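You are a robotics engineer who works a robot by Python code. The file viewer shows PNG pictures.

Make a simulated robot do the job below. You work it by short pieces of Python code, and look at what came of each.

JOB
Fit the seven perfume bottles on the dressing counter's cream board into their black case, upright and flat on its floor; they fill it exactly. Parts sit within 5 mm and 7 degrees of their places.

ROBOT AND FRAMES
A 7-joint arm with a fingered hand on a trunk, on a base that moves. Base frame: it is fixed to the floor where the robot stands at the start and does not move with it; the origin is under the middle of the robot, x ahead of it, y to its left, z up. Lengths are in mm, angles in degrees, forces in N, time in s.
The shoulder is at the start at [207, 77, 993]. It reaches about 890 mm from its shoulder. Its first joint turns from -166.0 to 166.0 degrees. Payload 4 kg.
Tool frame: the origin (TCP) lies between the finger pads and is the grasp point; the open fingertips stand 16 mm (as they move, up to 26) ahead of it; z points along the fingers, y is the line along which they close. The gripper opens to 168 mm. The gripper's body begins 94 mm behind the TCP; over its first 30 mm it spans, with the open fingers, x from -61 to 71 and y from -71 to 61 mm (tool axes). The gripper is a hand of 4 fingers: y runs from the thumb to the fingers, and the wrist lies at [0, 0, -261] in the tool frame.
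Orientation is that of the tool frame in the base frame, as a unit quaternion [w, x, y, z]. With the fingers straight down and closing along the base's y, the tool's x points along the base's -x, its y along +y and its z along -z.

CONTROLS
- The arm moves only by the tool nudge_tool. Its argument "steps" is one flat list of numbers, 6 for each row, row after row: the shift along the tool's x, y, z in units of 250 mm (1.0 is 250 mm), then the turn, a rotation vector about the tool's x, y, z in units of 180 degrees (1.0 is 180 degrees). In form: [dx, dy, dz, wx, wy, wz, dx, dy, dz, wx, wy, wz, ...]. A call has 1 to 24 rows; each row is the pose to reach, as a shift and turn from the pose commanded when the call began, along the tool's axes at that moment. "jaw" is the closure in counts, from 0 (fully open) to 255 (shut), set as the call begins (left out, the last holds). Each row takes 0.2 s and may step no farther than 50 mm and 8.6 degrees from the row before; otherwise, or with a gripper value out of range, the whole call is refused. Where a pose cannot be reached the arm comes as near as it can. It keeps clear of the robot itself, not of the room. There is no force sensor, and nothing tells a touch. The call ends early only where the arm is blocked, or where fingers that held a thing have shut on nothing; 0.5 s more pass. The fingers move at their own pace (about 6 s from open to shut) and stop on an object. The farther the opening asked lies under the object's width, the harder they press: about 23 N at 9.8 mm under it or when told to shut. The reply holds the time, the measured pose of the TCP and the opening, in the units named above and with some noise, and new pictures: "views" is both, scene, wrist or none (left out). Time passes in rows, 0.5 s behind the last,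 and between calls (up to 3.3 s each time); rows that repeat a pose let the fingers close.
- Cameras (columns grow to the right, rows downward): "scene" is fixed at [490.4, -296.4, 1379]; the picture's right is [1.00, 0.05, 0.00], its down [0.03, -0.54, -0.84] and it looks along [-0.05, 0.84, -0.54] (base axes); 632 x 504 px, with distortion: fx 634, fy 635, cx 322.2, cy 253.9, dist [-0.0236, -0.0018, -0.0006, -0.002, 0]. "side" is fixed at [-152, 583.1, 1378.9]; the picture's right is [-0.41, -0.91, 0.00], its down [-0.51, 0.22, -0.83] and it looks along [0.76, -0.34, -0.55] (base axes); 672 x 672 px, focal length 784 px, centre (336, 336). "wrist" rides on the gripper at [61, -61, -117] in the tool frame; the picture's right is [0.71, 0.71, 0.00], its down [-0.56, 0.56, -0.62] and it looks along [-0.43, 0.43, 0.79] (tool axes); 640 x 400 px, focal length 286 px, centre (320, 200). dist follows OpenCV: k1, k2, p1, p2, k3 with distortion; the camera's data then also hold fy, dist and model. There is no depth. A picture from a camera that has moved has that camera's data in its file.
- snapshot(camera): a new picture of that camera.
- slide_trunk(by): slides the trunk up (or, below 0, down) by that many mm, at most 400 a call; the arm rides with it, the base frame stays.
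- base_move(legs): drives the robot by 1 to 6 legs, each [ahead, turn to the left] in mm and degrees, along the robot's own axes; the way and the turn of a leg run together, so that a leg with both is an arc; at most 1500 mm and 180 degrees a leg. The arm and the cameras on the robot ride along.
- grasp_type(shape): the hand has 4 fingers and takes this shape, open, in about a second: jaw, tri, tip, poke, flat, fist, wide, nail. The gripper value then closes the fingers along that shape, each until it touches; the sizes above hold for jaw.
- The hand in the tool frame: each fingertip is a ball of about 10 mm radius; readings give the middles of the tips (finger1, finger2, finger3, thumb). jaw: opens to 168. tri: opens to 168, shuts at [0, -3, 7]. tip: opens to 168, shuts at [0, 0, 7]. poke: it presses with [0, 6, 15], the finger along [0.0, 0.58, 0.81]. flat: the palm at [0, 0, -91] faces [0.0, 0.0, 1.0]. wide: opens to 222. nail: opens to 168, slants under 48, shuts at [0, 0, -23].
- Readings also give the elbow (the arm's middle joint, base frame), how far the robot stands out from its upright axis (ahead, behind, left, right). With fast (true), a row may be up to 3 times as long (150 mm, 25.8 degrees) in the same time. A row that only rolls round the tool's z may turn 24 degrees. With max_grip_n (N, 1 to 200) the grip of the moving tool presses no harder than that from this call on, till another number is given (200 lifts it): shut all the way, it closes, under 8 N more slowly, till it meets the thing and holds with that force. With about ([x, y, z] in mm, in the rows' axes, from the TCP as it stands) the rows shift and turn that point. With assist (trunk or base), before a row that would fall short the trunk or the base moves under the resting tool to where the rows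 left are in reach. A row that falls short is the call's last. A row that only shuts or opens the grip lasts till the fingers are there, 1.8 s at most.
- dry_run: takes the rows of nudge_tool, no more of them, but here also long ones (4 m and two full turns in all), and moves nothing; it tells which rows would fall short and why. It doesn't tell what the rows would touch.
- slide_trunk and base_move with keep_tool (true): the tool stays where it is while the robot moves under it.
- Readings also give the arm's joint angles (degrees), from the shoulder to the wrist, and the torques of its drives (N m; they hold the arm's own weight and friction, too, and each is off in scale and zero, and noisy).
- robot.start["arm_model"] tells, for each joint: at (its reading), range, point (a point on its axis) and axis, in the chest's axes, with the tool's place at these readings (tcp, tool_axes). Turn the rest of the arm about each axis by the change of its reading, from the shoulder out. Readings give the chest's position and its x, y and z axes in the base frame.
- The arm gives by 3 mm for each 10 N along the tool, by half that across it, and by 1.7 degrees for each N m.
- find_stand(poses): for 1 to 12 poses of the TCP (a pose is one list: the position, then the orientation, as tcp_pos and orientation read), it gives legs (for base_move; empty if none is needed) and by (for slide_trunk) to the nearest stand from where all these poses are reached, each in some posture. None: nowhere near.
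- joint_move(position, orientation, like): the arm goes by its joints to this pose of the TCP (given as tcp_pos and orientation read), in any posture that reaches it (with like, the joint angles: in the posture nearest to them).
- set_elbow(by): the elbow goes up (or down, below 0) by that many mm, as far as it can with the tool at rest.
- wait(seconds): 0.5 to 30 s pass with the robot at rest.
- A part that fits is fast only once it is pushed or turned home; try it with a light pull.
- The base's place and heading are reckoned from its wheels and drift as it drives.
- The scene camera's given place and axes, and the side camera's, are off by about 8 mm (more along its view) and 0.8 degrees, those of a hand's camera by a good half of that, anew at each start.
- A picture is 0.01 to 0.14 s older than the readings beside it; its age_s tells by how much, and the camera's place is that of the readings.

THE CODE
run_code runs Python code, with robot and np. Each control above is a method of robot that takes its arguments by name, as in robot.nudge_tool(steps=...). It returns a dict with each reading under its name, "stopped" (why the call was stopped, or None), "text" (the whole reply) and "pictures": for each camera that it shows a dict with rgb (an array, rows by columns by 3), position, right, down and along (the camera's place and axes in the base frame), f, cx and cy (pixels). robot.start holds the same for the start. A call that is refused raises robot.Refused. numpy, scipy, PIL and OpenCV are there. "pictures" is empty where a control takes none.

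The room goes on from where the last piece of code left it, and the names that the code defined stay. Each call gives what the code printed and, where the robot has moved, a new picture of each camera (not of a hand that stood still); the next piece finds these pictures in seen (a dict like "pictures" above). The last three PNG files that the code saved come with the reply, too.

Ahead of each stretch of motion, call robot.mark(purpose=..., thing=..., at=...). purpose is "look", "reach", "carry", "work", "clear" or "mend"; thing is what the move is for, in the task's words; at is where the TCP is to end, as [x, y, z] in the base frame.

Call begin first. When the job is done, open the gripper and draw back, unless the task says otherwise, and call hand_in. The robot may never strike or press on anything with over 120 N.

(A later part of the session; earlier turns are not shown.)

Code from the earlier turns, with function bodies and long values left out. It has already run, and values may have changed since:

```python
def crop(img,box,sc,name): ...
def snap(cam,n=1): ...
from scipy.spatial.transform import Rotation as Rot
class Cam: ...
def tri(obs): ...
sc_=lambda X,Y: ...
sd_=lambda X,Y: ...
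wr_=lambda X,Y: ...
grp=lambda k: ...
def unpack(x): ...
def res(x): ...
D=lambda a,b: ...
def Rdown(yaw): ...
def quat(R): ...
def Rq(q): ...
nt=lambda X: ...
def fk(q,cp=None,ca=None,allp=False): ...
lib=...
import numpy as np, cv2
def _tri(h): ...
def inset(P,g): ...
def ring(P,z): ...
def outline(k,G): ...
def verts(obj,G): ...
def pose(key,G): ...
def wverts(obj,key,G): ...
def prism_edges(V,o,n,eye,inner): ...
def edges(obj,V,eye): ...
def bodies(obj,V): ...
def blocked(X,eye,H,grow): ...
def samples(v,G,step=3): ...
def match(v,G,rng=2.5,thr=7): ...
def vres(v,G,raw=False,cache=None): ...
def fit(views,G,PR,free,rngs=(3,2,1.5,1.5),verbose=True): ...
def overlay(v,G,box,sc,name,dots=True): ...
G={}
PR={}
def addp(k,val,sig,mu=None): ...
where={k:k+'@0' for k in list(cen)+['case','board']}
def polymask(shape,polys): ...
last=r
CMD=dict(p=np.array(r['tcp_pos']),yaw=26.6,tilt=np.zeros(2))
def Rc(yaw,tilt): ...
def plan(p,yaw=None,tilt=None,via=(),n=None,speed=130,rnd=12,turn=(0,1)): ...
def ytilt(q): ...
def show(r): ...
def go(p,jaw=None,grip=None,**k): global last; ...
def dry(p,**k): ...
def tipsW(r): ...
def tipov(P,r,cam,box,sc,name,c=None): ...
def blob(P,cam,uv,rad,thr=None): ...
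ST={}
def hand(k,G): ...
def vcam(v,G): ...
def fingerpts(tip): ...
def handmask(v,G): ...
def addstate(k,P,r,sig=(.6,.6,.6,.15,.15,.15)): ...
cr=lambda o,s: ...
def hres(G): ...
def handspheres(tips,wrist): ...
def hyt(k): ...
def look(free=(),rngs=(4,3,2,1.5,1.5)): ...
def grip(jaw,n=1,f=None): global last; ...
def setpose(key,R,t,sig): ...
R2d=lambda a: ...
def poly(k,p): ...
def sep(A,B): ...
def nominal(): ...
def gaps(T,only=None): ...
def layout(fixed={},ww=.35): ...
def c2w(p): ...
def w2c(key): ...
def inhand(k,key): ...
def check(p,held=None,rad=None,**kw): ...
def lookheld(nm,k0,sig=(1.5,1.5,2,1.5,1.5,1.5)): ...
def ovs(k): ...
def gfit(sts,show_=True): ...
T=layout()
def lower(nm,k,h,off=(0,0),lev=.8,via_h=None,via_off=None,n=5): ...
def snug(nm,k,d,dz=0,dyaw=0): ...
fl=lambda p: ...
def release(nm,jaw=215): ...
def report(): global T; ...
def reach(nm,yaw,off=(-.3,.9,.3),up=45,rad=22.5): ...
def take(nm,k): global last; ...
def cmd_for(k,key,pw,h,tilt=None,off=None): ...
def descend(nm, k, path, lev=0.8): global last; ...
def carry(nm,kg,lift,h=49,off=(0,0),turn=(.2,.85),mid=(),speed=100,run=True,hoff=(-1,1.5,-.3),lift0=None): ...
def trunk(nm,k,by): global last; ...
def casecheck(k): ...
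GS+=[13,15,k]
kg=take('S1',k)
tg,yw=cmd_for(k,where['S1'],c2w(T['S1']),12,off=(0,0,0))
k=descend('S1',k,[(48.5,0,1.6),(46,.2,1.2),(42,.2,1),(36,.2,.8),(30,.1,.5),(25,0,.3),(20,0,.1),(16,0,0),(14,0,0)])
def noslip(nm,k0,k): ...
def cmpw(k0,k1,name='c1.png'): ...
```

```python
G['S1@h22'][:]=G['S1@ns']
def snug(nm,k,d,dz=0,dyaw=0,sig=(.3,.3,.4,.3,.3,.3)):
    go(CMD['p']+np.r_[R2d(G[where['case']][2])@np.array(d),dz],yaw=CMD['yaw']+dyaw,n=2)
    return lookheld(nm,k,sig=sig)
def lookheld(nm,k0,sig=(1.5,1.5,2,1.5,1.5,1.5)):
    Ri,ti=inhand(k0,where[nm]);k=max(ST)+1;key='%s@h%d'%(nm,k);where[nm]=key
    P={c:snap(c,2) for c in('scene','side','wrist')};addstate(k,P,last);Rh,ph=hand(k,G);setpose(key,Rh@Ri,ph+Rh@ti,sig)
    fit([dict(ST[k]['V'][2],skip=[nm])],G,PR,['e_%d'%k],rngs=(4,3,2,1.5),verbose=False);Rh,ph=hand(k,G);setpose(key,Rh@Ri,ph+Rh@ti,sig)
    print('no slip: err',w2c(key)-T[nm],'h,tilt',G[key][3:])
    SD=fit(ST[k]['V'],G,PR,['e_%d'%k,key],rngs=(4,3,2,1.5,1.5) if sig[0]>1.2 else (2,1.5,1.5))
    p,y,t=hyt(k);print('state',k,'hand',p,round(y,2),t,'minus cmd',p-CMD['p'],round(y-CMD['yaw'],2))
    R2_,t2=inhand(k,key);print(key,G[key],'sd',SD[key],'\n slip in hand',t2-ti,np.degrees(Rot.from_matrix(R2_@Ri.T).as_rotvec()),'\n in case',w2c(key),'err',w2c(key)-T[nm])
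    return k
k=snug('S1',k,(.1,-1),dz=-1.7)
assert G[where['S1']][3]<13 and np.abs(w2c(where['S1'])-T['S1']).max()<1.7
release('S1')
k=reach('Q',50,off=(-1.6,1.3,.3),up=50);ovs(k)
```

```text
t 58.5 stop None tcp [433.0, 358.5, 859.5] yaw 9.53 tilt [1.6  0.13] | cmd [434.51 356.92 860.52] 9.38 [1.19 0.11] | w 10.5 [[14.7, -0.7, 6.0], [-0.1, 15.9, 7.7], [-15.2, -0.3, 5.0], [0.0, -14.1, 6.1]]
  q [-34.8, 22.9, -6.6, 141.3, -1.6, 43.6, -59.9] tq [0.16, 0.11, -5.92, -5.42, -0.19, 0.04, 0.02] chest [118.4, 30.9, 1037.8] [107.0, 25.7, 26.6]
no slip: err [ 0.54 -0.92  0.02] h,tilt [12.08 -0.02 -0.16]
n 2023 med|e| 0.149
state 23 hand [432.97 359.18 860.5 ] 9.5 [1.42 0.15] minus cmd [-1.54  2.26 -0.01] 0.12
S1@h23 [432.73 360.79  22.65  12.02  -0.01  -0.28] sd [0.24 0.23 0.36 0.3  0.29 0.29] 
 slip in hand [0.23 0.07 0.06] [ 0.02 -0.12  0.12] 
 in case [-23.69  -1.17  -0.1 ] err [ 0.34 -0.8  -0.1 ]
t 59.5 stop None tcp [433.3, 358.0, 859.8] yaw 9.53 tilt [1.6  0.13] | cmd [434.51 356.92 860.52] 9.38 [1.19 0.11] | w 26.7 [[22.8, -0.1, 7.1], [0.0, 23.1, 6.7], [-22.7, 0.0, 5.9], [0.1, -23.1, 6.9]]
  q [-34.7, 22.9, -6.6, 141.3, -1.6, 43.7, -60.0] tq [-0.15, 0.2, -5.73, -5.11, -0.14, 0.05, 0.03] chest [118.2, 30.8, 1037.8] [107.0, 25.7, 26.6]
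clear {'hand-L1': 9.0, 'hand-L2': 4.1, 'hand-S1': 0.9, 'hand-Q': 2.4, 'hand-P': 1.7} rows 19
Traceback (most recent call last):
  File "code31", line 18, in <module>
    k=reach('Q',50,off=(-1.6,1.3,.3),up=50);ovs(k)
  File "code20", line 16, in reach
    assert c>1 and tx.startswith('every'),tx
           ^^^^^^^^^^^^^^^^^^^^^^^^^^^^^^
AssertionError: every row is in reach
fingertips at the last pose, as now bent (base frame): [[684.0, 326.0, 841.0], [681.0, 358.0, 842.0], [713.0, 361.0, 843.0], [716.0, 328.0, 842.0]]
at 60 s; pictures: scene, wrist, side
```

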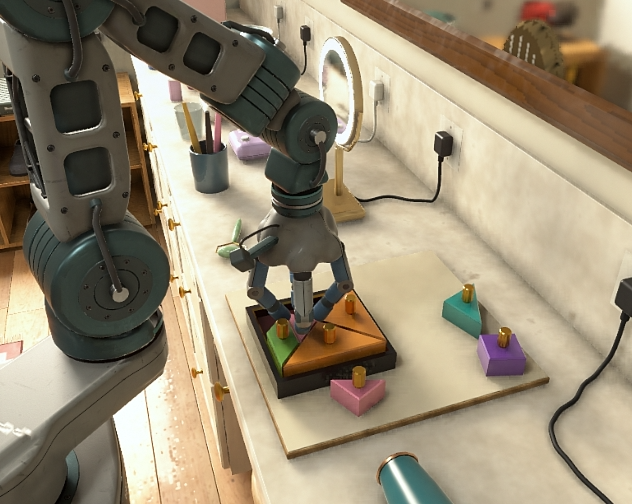

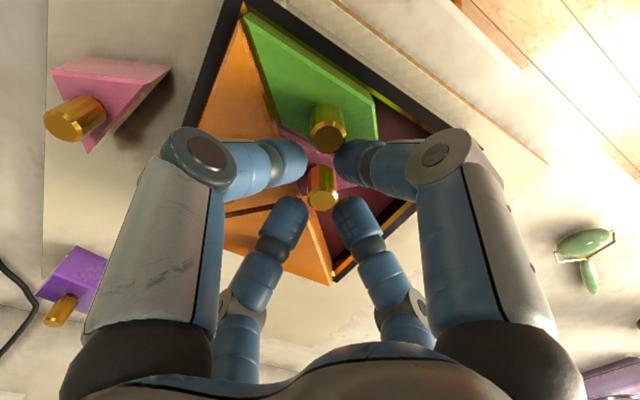

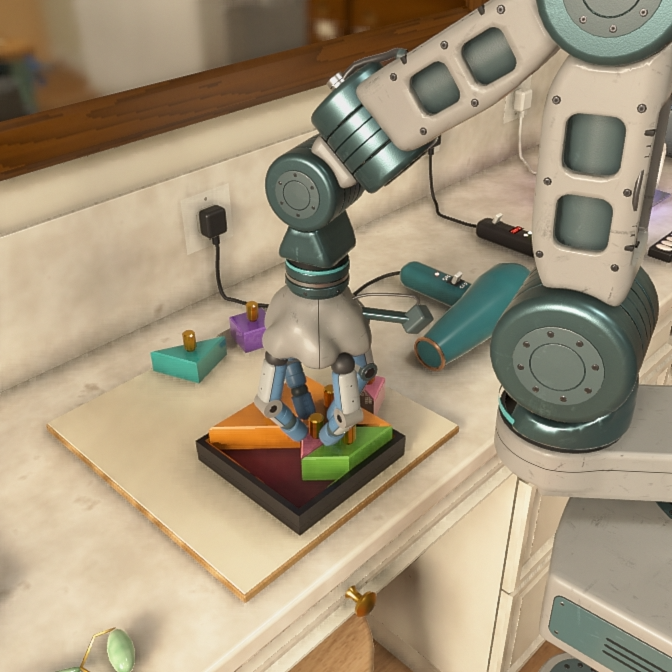

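```python
check0=check
def check(p,held=None,rad=None,**kw):
    k=max(ST);o=hand(k,G)[1]-ST[k]['cmd']['p'];p0=CMD['p'];CMD['p']=p0+o
    try:return check0(np.array(p)+o,held,rad,**dict(kw,via=[np.array(v)+o for v in kw.get('via',())]))
    finally:CMD['p']=p0
k=reach('Q',50,off=(-1.6,1.3,.3),up=50);ovs(k)
```

```text
clear {'hand-L1': 7.9, 'hand-L2': 4.6, 'hand-S1': 3.4, 'hand-Q': 3.8, 'hand-P': 4.2} rows 19
t 63.6 stop None tcp [698.5, 344.5, 848.9] yaw 50.05 tilt [ 0.15 -0.06] | cmd [699.7  342.3  848.86] 50.0 [-0.2  0. ] | w 26.7 [[22.8, -0.1, 7.1], [0.0, 23.1, 6.7], [-22.7, 0.0, 5.9], [0.1, -23.1, 6.9]]
  q [-9.4, 10.3, 32.7, 89.3, -0.1, 57.2, -114.3] tq [-0.12, 0.2, -14.75, -5.55, -0.04, -0.04, 0.06] chest [118.4, 30.8, 1037.8] [107.0, 25.7, 26.6]
n 1859 med|e| 0.135
state 24 hand [697.23 344.85 849.19] 50.11 [ 0.18 -0.2 ] minus cmd [-2.46  2.55  0.32] 0.11 e [-1.   -0.38  0.24  0.1  -0.1   0.05] cam-derived [697.97 345.95 849.  ]
cap minus hand [ 0.86 -1.25]
placed {'L1': array([ 47.79,  -0.62, 179.85]), 'L2': array([ -0.1 , -47.88,  90.08]), 'P': array([-53.99, -17.97,  89.99]), 'S1': array([-23.4 ,  -1.89,  -0.02])} {'L1+n': -0.16, 'L1+t': 2.36, 'L1-t': 1.0, 'L1|L2': 1.79, 'L1|S1': 2.65, 'L2+n': 1.75, 'L2-n': 1.61, 'L2-t': -0.17, 'L2|P': 2.29, 'L2|S1': 0.26, 'P-n': -0.37, 'P-t': 1.19, 'P|S1': 2.24}
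plan {'Q': array([ -0.02,  34.9 , -45.  ]), 'S2': array([ 35.69,  58.68, -90.  ]), 'M': array([-47.43,  47.43, 135.  ])} {'L1+n': -0.16, 'L1+t': 2.36, 'L1-t': 1.0, 'L1|L2': 1.79, 'L1|S1': 2.65, 'L1|Q': 1.92, 'L1|S2': 1.86, 'L2+n': 1.75, 'L2-n': 1.61, 'L2-t': -0.17, 'L2|P': 2.29, 'L2|S1': 0.26, 'L2|Q': 1.72, 'P-n': -0.37, 'P-t': 1.19, 'P|S1': 2.24, 'P|Q': 2.66, 'P|M': 1.12, 'S1|Q': 2.16, 'S1|M': 3.81, 'Q+t': 1.46, 'Q|S2': 1.69, 'Q|M': 1.96, 'S2+n': 1.1, 'S2+t': 0.83, 'S2|M': 2.75, 'M+t': 0.36, 'M-n': 0.36}
at 64 s; pictures: scene, wrist, side, c1.png, c2.png, c3.png
```

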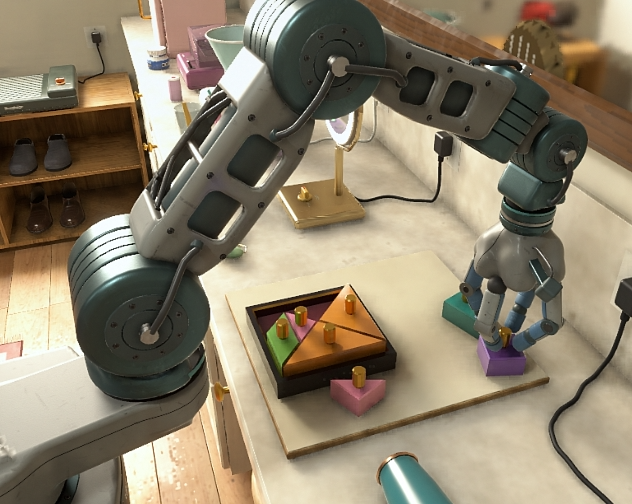

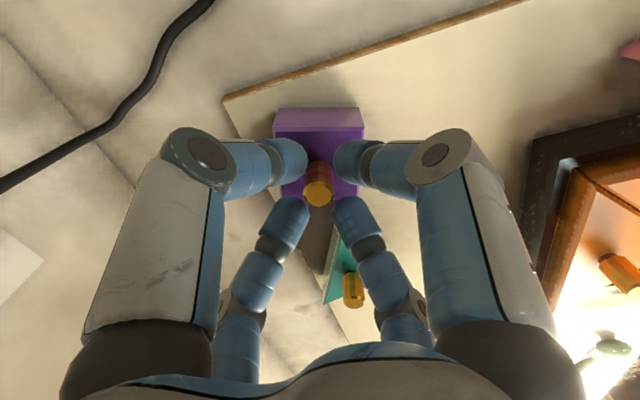

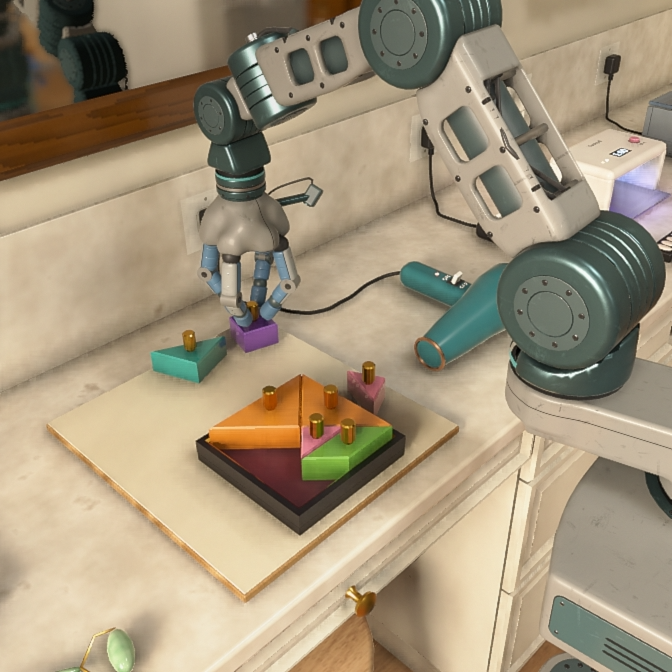

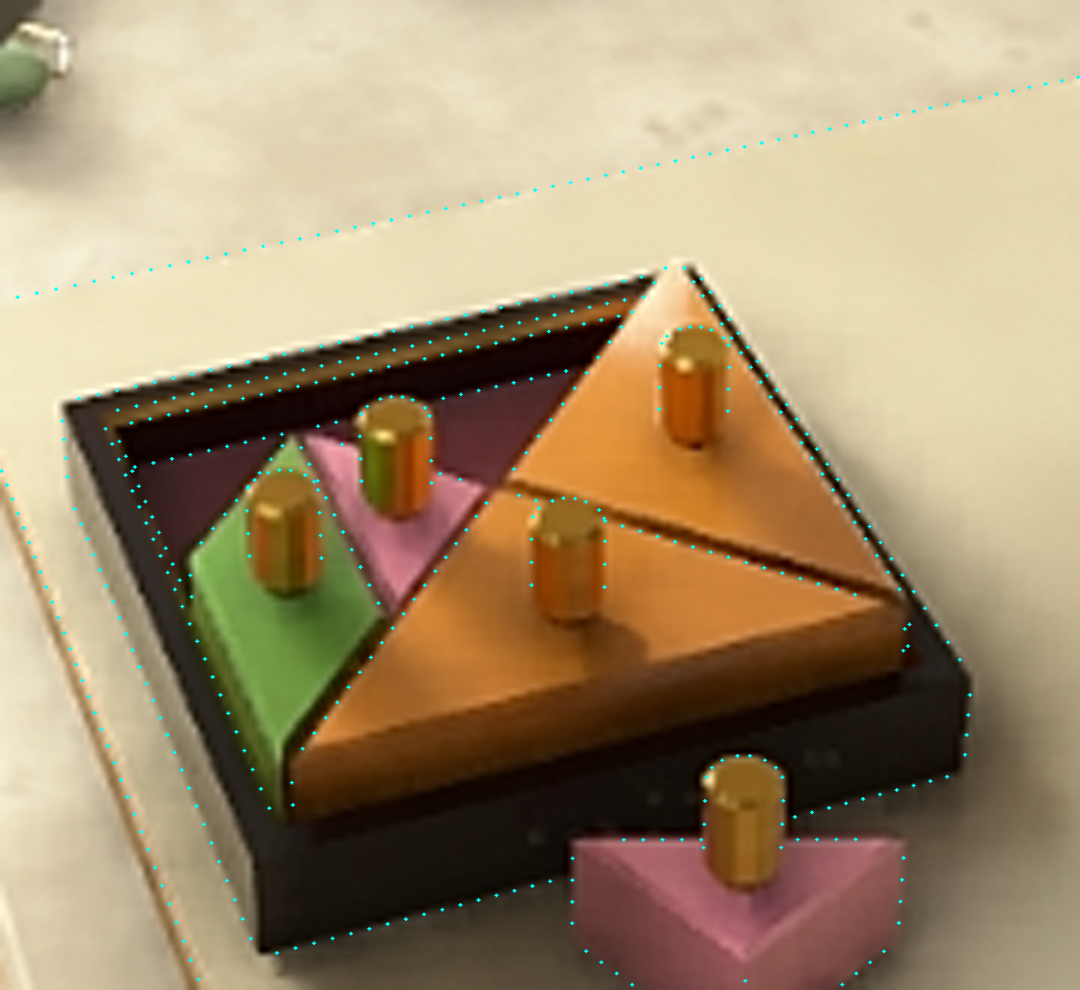

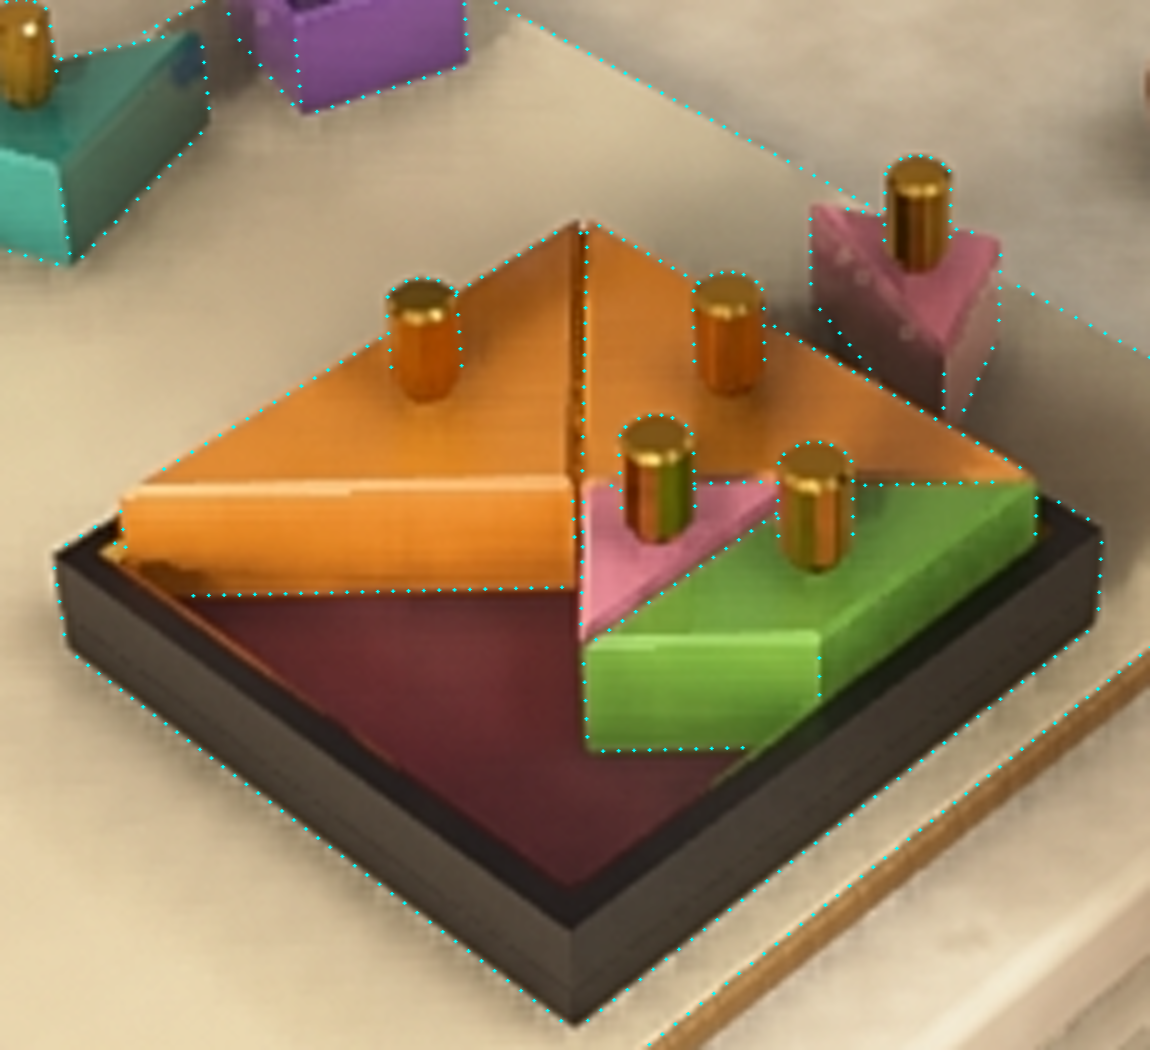

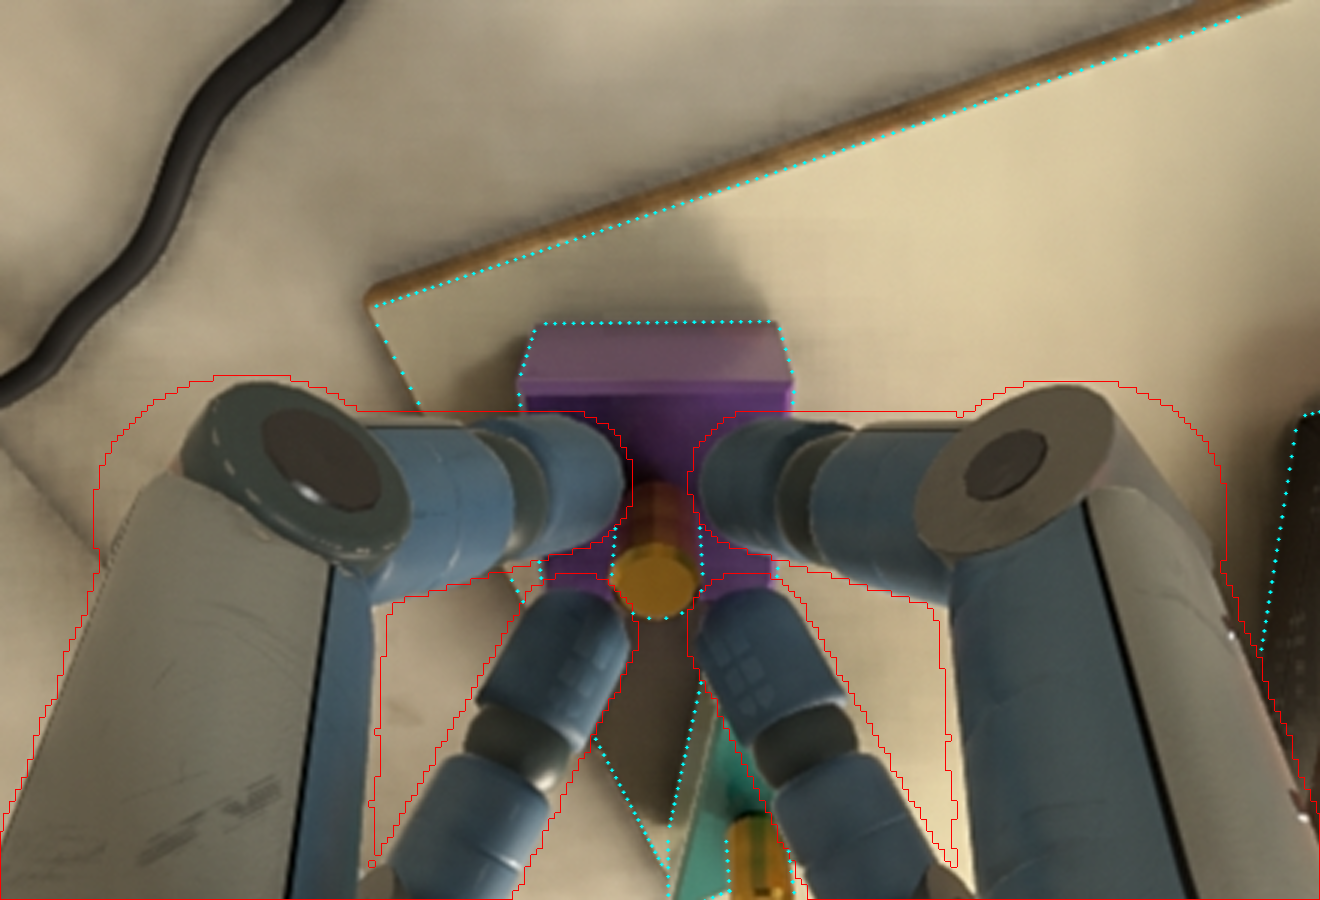

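```python
GS+=[21,k];gfit(GS,False);report()
kg=take('Q',k)
k=carry('Q',kg,80,off=(0,.5),hoff=(-1.7,2,0),lift0=66,mid=[(600,366)])
```

```text
n 23350 med|e| 0.111
placed {'L1': array([ 47.8 ,  -0.51, 179.94]), 'L2': array([ -0.11, -47.79,  90.06]), 'P': array([-54.36, -17.92,  89.41]), 'S1': array([-23.43,  -1.86,  -0.03])} {'L1+n': -0.06, 'L1+t': 2.22, 'L1-t': 1.16, 'L1|L2': 1.95, 'L1|S1': 2.68, 'L2+n': 1.77, 'L2-n': 1.61, 'L2-t': -0.05, 'L2|P': 2.55, 'L2|S1': 0.24, 'P-n': -1.22, 'P-t': 1.51, 'P|S1': 2.07}
plan {'Q': array([ -0.04,  35.  , -45.  ]), 'S2': array([ 35.7 ,  58.75, -90.  ]), 'M': array([-47.56,  47.56, 135.  ])} {'L1+n': -0.06, 'L1+t': 2.22, 'L1-t': 1.16, 'L1|L2': 1.95, 'L1|S1': 2.68, 'L1|Q': 1.94, 'L1|S2': 1.79, 'L2+n': 1.77, 'L2-n': 1.61, 'L2-t': -0.05, 'L2|P': 2.55, 'L2|S1': 0.24, 'L2|Q': 1.67, 'P-n': -1.22, 'P-t': 1.51, 'P|S1': 2.07, 'P|Q': 2.7, 'P|M': 1.04, 'S1|Q': 2.17, 'S1|M': 3.9, 'Q+t': 1.37, 'Q|S2': 1.65, 'Q|M': 2.01, 'S2+n': 1.11, 'S2+t': 0.78, 'S2|M': 2.84, 'M+t': 0.27, 'M-n': 0.28}
t 64.9 stop None tcp [700.3, 342.8, 847.7] yaw 50.05 tilt [ 0.15 -0.06] | cmd [700.63 341.   848.86] 50.0 [-0.2  0. ] | w 13.5 [[13.8, -0.6, 6.2], [0.6, 14.0, 6.5], [-14.8, 0.5, 6.3], [-0.1, -14.1, 5.1]]
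  q [-9.2, 10.4, 32.8, 89.3, -0.1, 57.0, -114.5] tq [0.17, 0.29, -14.66, -6.17, -0.12, -0.02, 0.04] chest [118.3, 30.8, 1037.7] [107.0, 25.7, 26.6]
n 1856 med|e| 0.117
state 25 hand [698.5  343.03 848.07] 50.09 [ 0.26 -0.13] minus cmd [-2.13  2.03 -0.8 ] 0.09 e [-1.12  0.23 -0.5   0.1  -0.02  0.03] cam-derived [698.93 342.79 849.44]
[699.38 343.41   6.39   0.22  -0.33  -0.77] [ 1.01 -0.22  0.52  0.22 -0.33 -0.77]
[441.04 401.84 896.84] 21.383690858161145
clear {'part-L1': 7.3, 'part-L2': 7.2, 'part-M': 9.4, 'part-S1': 6.7, 'part-P': 6.3} rows 21
floor: every row is in reach
t 69.6 stop None tcp [441.0, 401.7, 895.1] yaw 21.56 tilt [ 0.13 -0.09] | cmd [441.04 401.84 896.84] 21.38 [-0.2  0. ] | w 13.6 [[13.8, -0.6, 6.2], [0.6, 14.0, 6.5], [-14.8, 0.5, 6.3], [-0.5, -15.5, 6.1]]
  q [-35.4, 15.9, -3.5, 129.4, 0.2, 53.3, -65.5] tq [0.26, 0.42, -7.55, -5.64, -0.12, -0.02, 0.01] chest [118.2, 30.8, 1037.7] [107.0, 25.7, 26.6]
no slip: err [-0.84 -0.33 -0.05] h,tilt [48.7  -0.78 -0.28]
n 2076 med|e| 0.132
state 26 hand [439.19 402.88 896.52] 21.41 [ 0.03 -0.01] minus cmd [-1.86  1.04 -0.32] 0.02
Q@h26 [439.57 402.06 -22.46  48.97  -1.27  -0.17] sd [0.3  0.19 0.3  0.21 0.61 0.69] 
 slip in hand [ 0.55 -0.42 -0.3 ] [0.39 0.28 0.18] 
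 in case [ -1.44  34.28 -45.24] err [-1.41 -0.71 -0.24]
at 70 s; pictures: scene, wrist, side, c1.png, c2.png, c3.png
```

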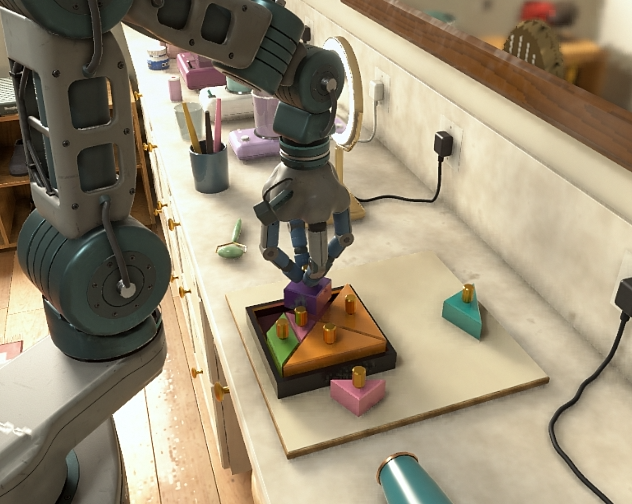

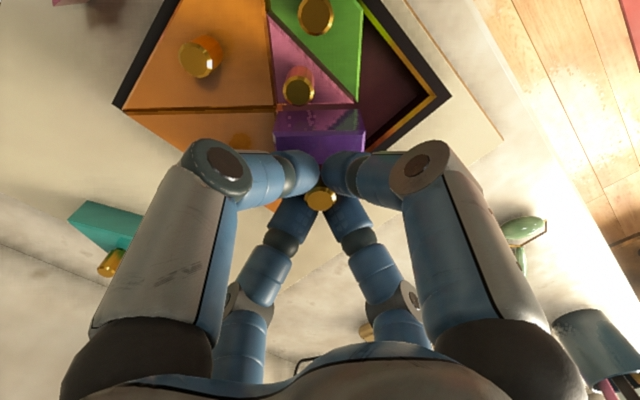

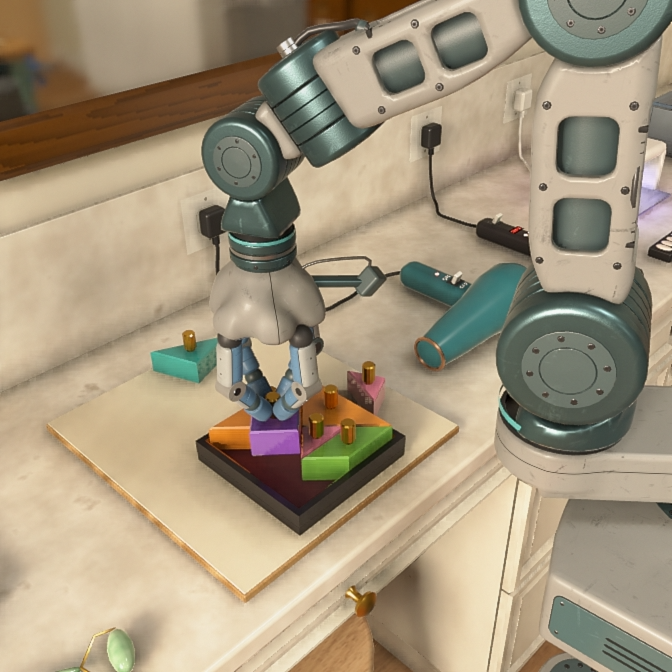

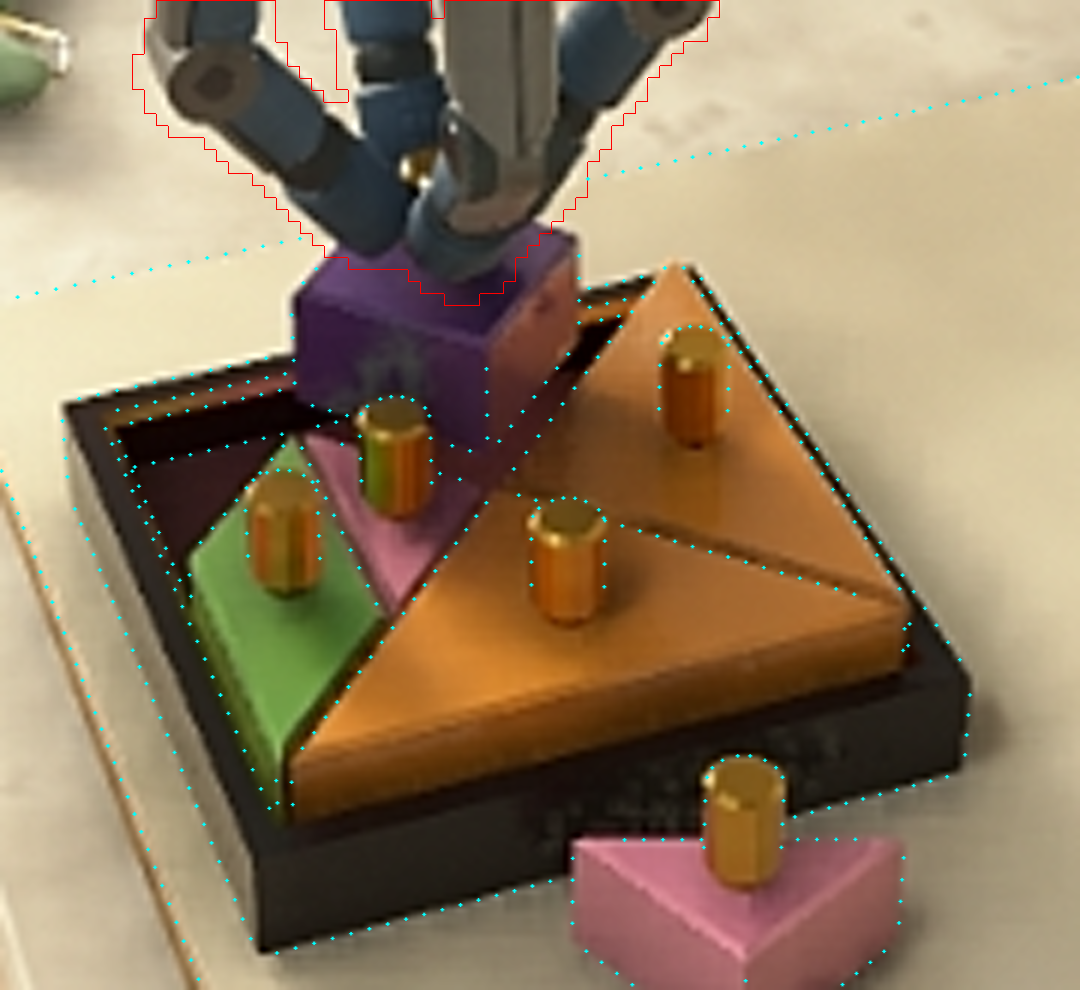

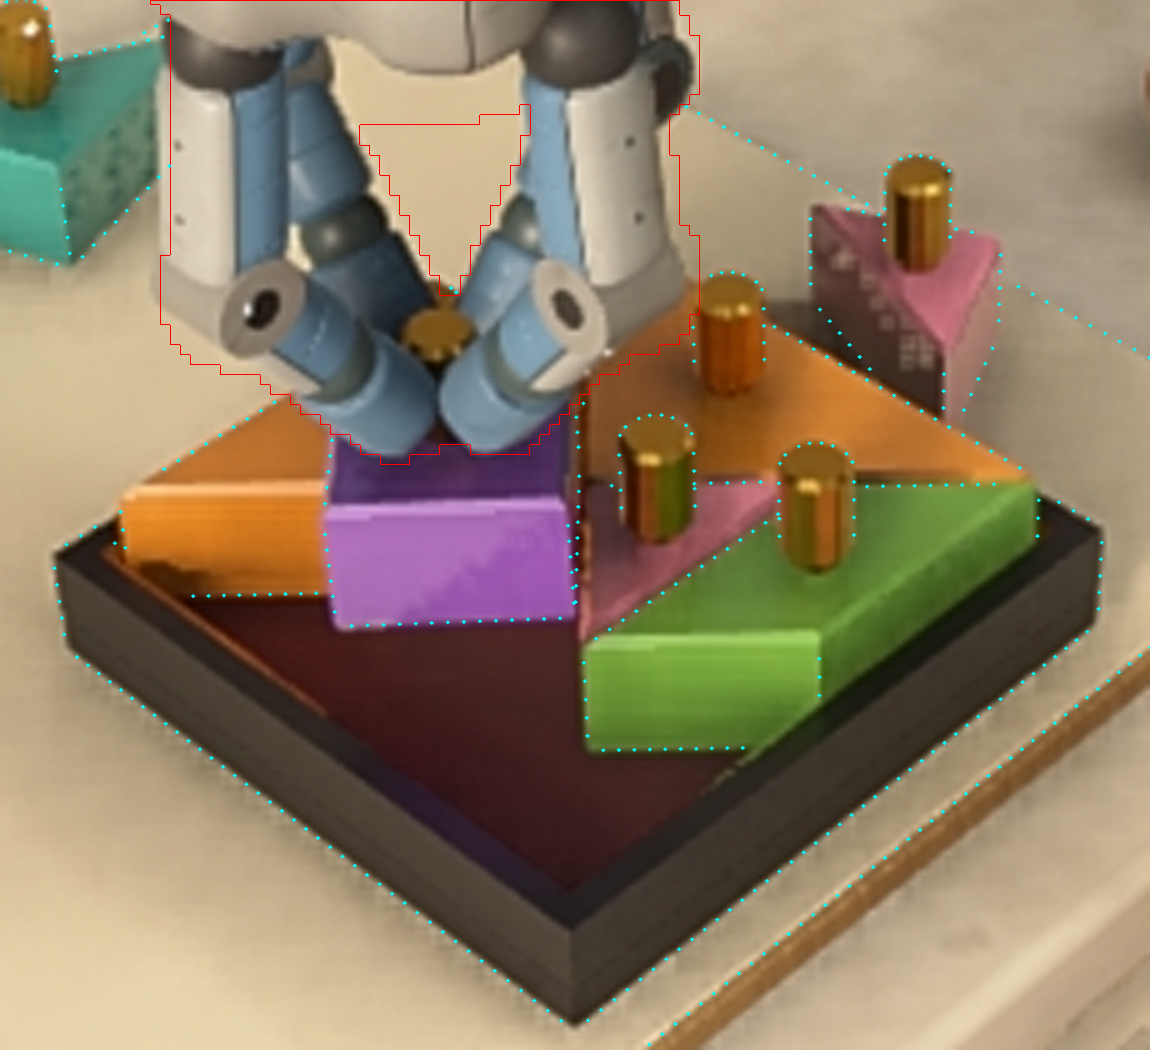

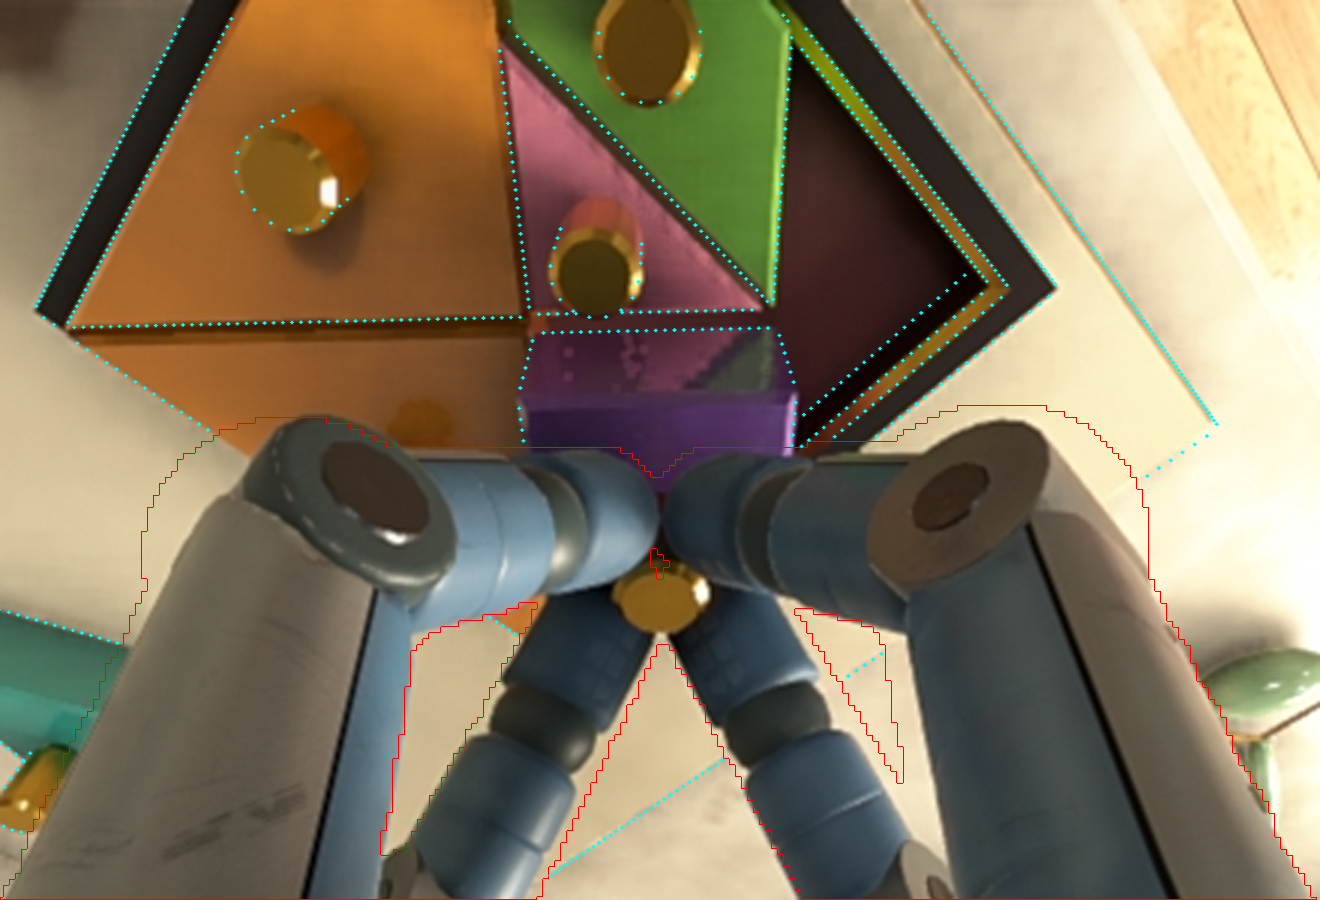

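```python
src=lib[lib.index('def verts('):lib.index('def pose(')].replace("inset(P,bv)","inset(P,G['bw'][0])");exec(src);addp('bw',2,1)
src=lib[lib.index('def samples('):lib.index('def match(')].replace("                if o2!=o: ok","                if o2!=o: ok&=~(np.isin(K,('bot','fl'))&((X@H[:,:3].T+H[:,3]).max(1)<3))\n                if o2!=o: ok");exec(src)
G['P@c'][:3]=c2w([-53.9,-18,90])
GS+=[k];gfit(GS,False);gfit(GS);print(G['bw']);report();print(G[where['Q']],w2c(where['Q'])-T['Q'])
overlay(ST[21]['V'][2],G,(220,0,460,170),6,'c1.png');overlay(ST[k]['V'][2],G,(220,0,460,170),6,'c2.png')
```

```text
n 25455 med|e| 0.11
n 25392 med|e| 0.111
L [140.25] [0.82]
g [0.42] [0.14]
zb [794.08] [1.95]
ps [31.79  2.41  1.11] [0.11 0.12 0.04]
cap [ 7.8  25.85] [0.02 0.11]
cs [80.73 27.94 73.27 70.75 25.34 12.  ] [0.08 0.06 0.07 0.07 0.06 0.04]
eb [0.22 0.46 0.59] [0.03 0.03 0.03]
d_wrist [-0.51 -2.1  -1.14 -0.16  0.11 -0.08] [0.12 1.19 1.54 0.04 0.05 0.05]
d_scene [ 7.62  1.15  2.43 -0.16 -0.06  0.23] [0.75 1.65 1.33 0.02 0.05 0.03]
d_side [ -1.26  -0.58 -10.35   0.13  -0.77   0.37] [0.65 1.63 1.33 0.02 0.04 0.03]
case@0 [454.29 370.96  22.78   0.     0.     0.  ] [0.18 0.19 0.05 0.   0.   0.  ]
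[1.53]
placed {'L1': array([ 47.85,  -0.48, 179.93]), 'L2': array([ -0.22, -47.77,  90.07]), 'P': array([-54.41, -18.03,  89.41]), 'S1': array([-23.19,  -1.79,   0.12])} {'L1+n': -0.14, 'L1+t': 2.14, 'L1-t': 1.13, 'L1|L2': 1.99, 'L1|S1': 2.44, 'L2+n': 1.82, 'L2-n': 1.44, 'L2-t': -0.06, 'L2|P': 2.37, 'L2|S1': -0.02, 'P-n': -1.28, 'P-t': 1.37, 'P|S1': 2.29}
plan {'Q': array([ -0.02,  34.99, -45.  ]), 'S2': array([ 35.72,  58.76, -90.  ]), 'M': array([-47.52,  47.52, 135.  ])} {'L1+n': -0.14, 'L1+t': 2.14, 'L1-t': 1.13, 'L1|L2': 1.99, 'L1|S1': 2.44, 'L1|Q': 1.87, 'L1|S2': 1.77, 'L2+n': 1.82, 'L2-n': 1.44, 'L2-t': -0.06, 'L2|P': 2.37, 'L2|S1': -0.02, 'L2|Q': 1.68, 'P-n': -1.28, 'P-t': 1.37, 'P|S1': 2.29, 'P|Q': 2.79, 'P|M': 1.02, 'S1|Q': 1.89, 'S1|M': 3.91, 'Q+t': 1.29, 'Q|S2': 1.61, 'Q|M': 1.93, 'S2+n': 1.05, 'S2+t': 0.75, 'S2|M': 2.78, 'M+t': 0.25, 'M-n': 0.26}
[439.76 401.98 -22.46  49.05  -1.38  -0.29] [-1.37 -0.76 -0.24]
at 70 s; pictures: c1.png, c2.png
```

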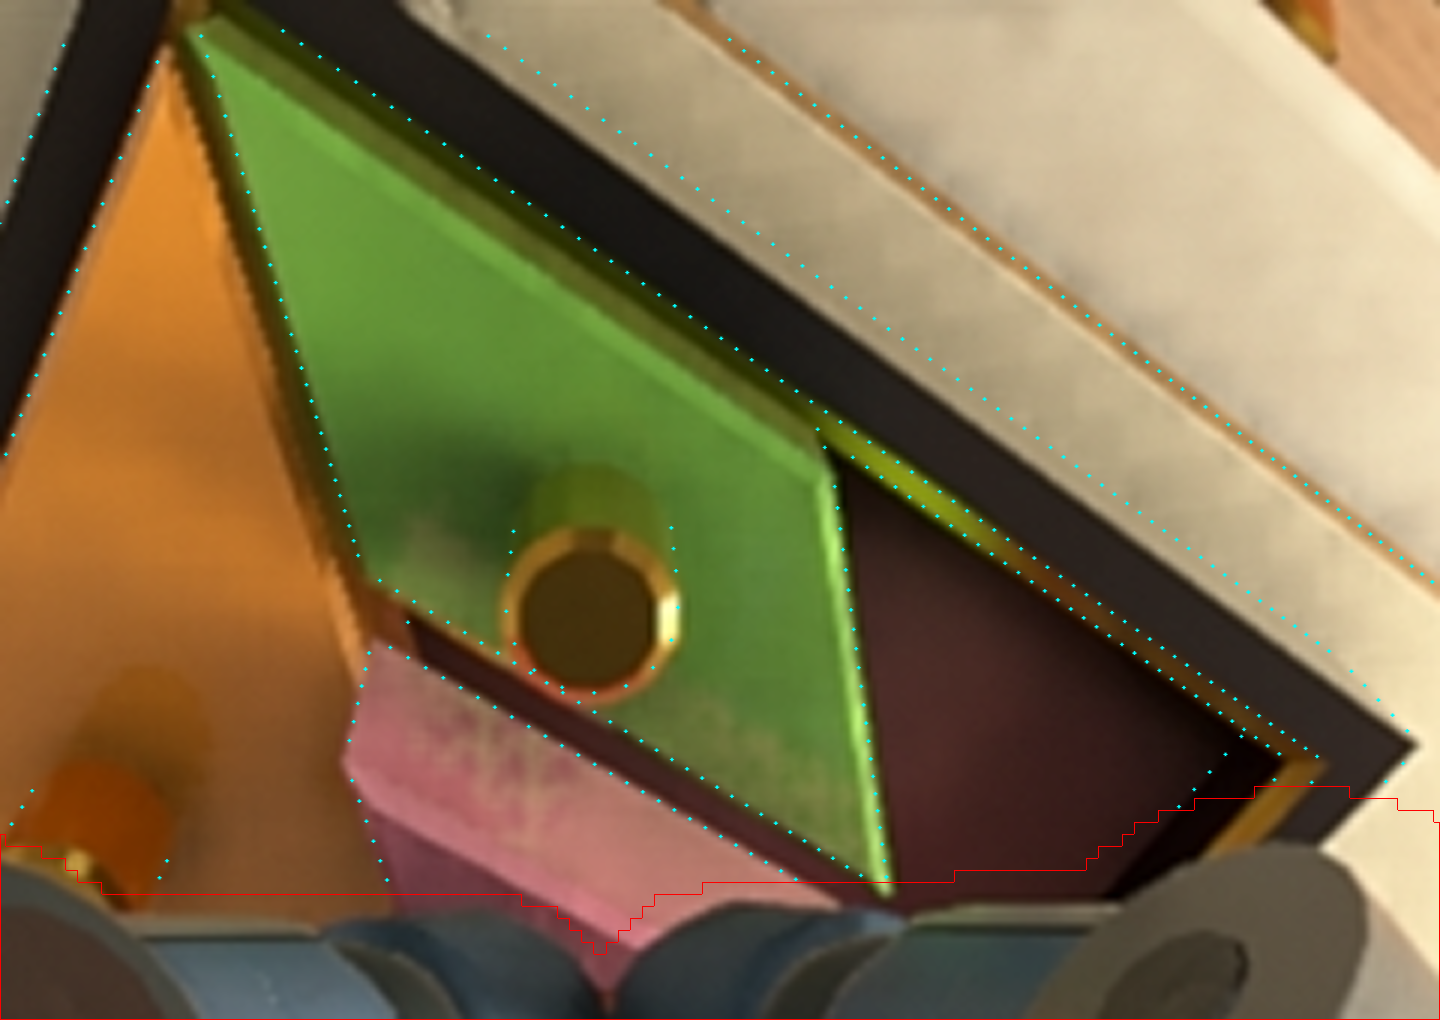

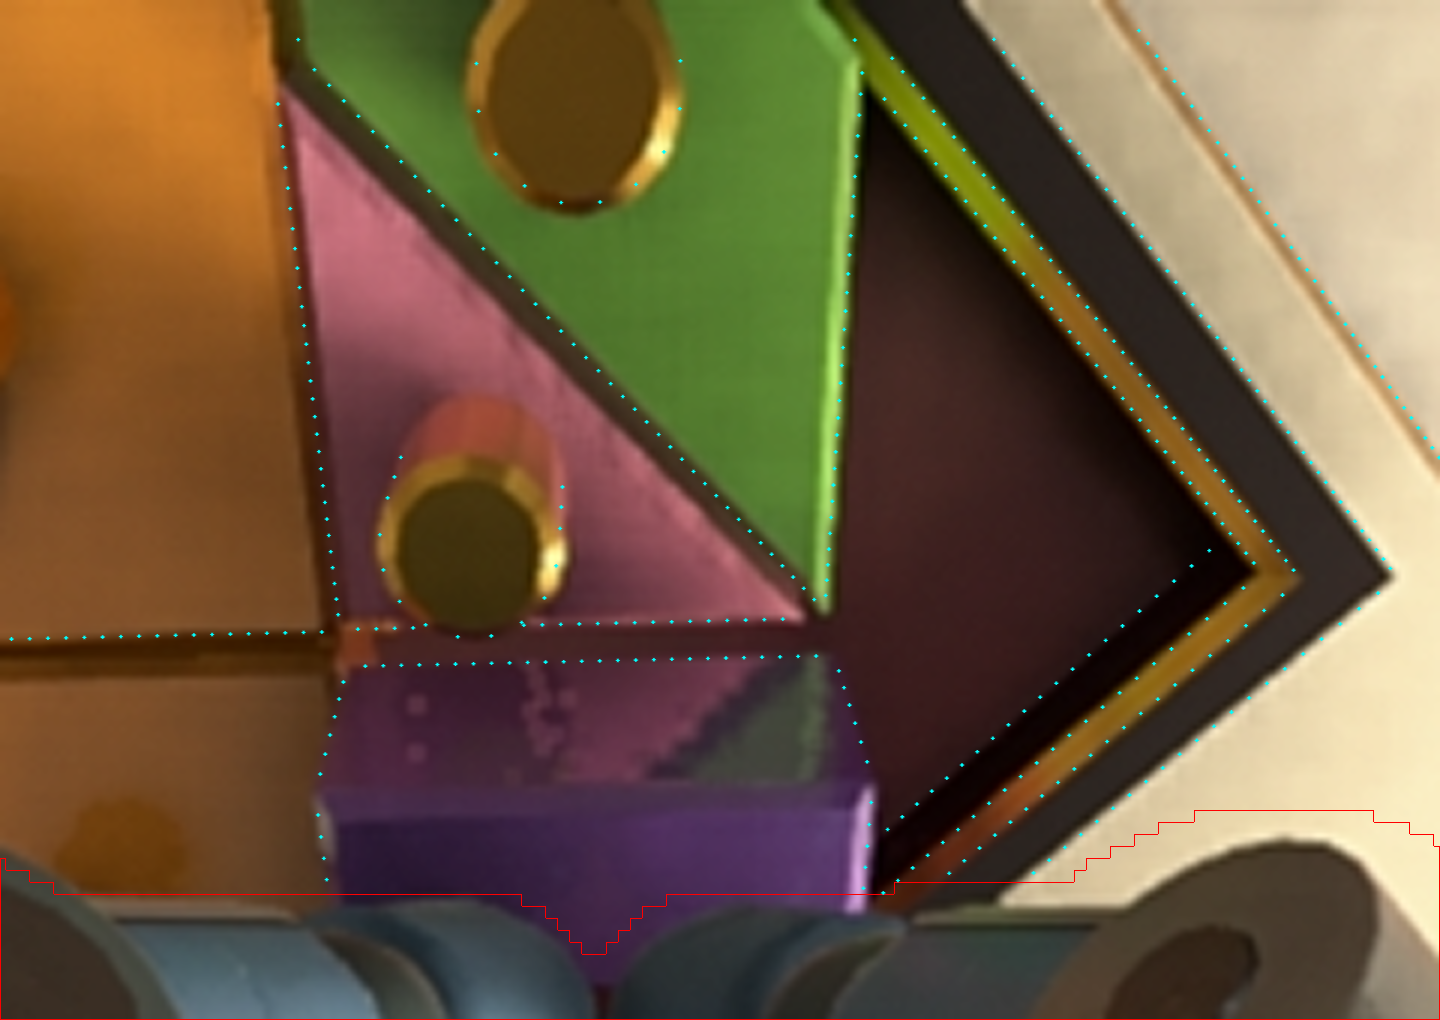

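```python
src=src.replace("        if v.get('mask') is not None:","        if v['cam']=='wrist' and '@c' in v['objs'][o]:ok&=K!='sh'\n        if v.get('mask') is not None:");exec(src)
G['P@c'][:3]=c2w([-53.9,-18,90]);gfit(GS,False);report();print(G[where['Q']],w2c(where['Q'])-T['Q'])
tg,yw=cmd_for(k,where['Q'],c2w(T['Q']),12);check(tg,'Q',rad=22.5,yaw=yw)
assert abs(w2c('P@c')[2]-90)<.4
k=descend('Q',k,[(48.5,-.2,0),(46.5,.2,.5),(42,.2,.5),(36,.2,.3),(30,.2,0),(25,.2,-.1),(20,.2,-.1),(16,.2,-.2),(14,.2,-.2)]);cmpw(k-1,k)
```

```text
n 24945 med|e| 0.108
placed {'L1': array([ 47.83,  -0.45, 179.87]), 'L2': array([ -0.2 , -47.75,  90.12]), 'P': array([-53.96, -17.94,  90.02]), 'S1': array([-23.44,  -1.9 ,  -0.22])} {'L1+n': -0.18, 'L1+t': 2.13, 'L1-t': 1.14, 'L1|L2': 1.85, 'L1|S1': 2.83, 'L2+n': 1.79, 'L2-n': 1.49, 'L2-t': -0.1, 'L2|P': 2.1, 'L2|S1': 0.0, 'P-n': -0.33, 'P-t': 1.2, 'P|S1': 2.02}
plan {'Q': array([ -0.03,  34.97, -45.  ]), 'S2': array([ 35.69,  58.76, -90.  ]), 'M': array([-47.45,  47.45, 135.  ])} {'L1+n': -0.18, 'L1+t': 2.13, 'L1-t': 1.14, 'L1|L2': 1.85, 'L1|S1': 2.83, 'L1|Q': 1.79, 'L1|S2': 1.76, 'L2+n': 1.79, 'L2-n': 1.49, 'L2-t': -0.1, 'L2|P': 2.1, 'L2|S1': 0.0, 'L2|Q': 1.66, 'P-n': -0.33, 'P-t': 1.2, 'P|S1': 2.02, 'P|Q': 2.57, 'P|M': 1.09, 'S1|Q': 2.04, 'S1|M': 3.8, 'Q+t': 1.31, 'Q|S2': 1.62, 'Q|M': 1.83, 'S2+n': 1.07, 'S2+t': 0.75, 'S2|M': 2.66, 'M+t': 0.32, 'M-n': 0.32}
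[439.73 401.88 -22.46  48.93  -1.36  -0.13] [-1.41 -0.84 -0.25]
clear {'hand-L1': 8.1, 'part-L1': 1.8, 'hand-L2': 8.2, 'part-L2': 1.4, 'hand-S1': 5.6, 'part-S1': 0.9, 'hand-P': 11.0, 'part-P': 1.3, 'part-case': 1.3} rows 4
t 71.6 stop None tcp [440.4, 401.1, 861.8] yaw 21.32 tilt [1.03 0.08] | cmd [442.37 402.03 861.92] 21.63 [0.89 0.1 ] | w 13.6 [[13.8, -0.6, 6.2], [0.6, 14.0, 6.5], [-14.8, 0.5, 6.3], [-0.5, -15.5, 6.1]]
  q [-34.6, 15.9, 0.6, 133.0, -0.9, 45.0, -65.4] tq [0.17, 0.16, -7.97, -5.2, -0.12, -0.03, 0.01] chest [118.3, 30.9, 1037.7] [107.0, 25.7, 26.6]
no slip: err [ 0.25 -0.23 -0.26] h,tilt [14.52 -0.35 -0.  ]
n 1823 med|e| 0.105
state 27 hand [440.75 402.73 862.06] 21.4 [1.25 0.13] minus cmd [-1.63  0.71  0.14] -0.23
Q@h27 [440.94 403.08 -22.11  14.96  -0.36   0.1 ] sd [0.4  0.48 0.81 0.32 0.78 0.89] 
 slip in hand [ 0.08  0.04 -0.43] [-0.03  0.11 -0.37] 
 in case [  0.14  34.77 -44.89] err [ 0.17 -0.2   0.11]
{'L1|Q': 1.49, 'L2|Q': 1.68, 'P|Q': 2.51, 'S1|Q': 1.97, 'Q+t': 1.51}
at 72 s; pictures: scene, wrist, side, c1.png
```

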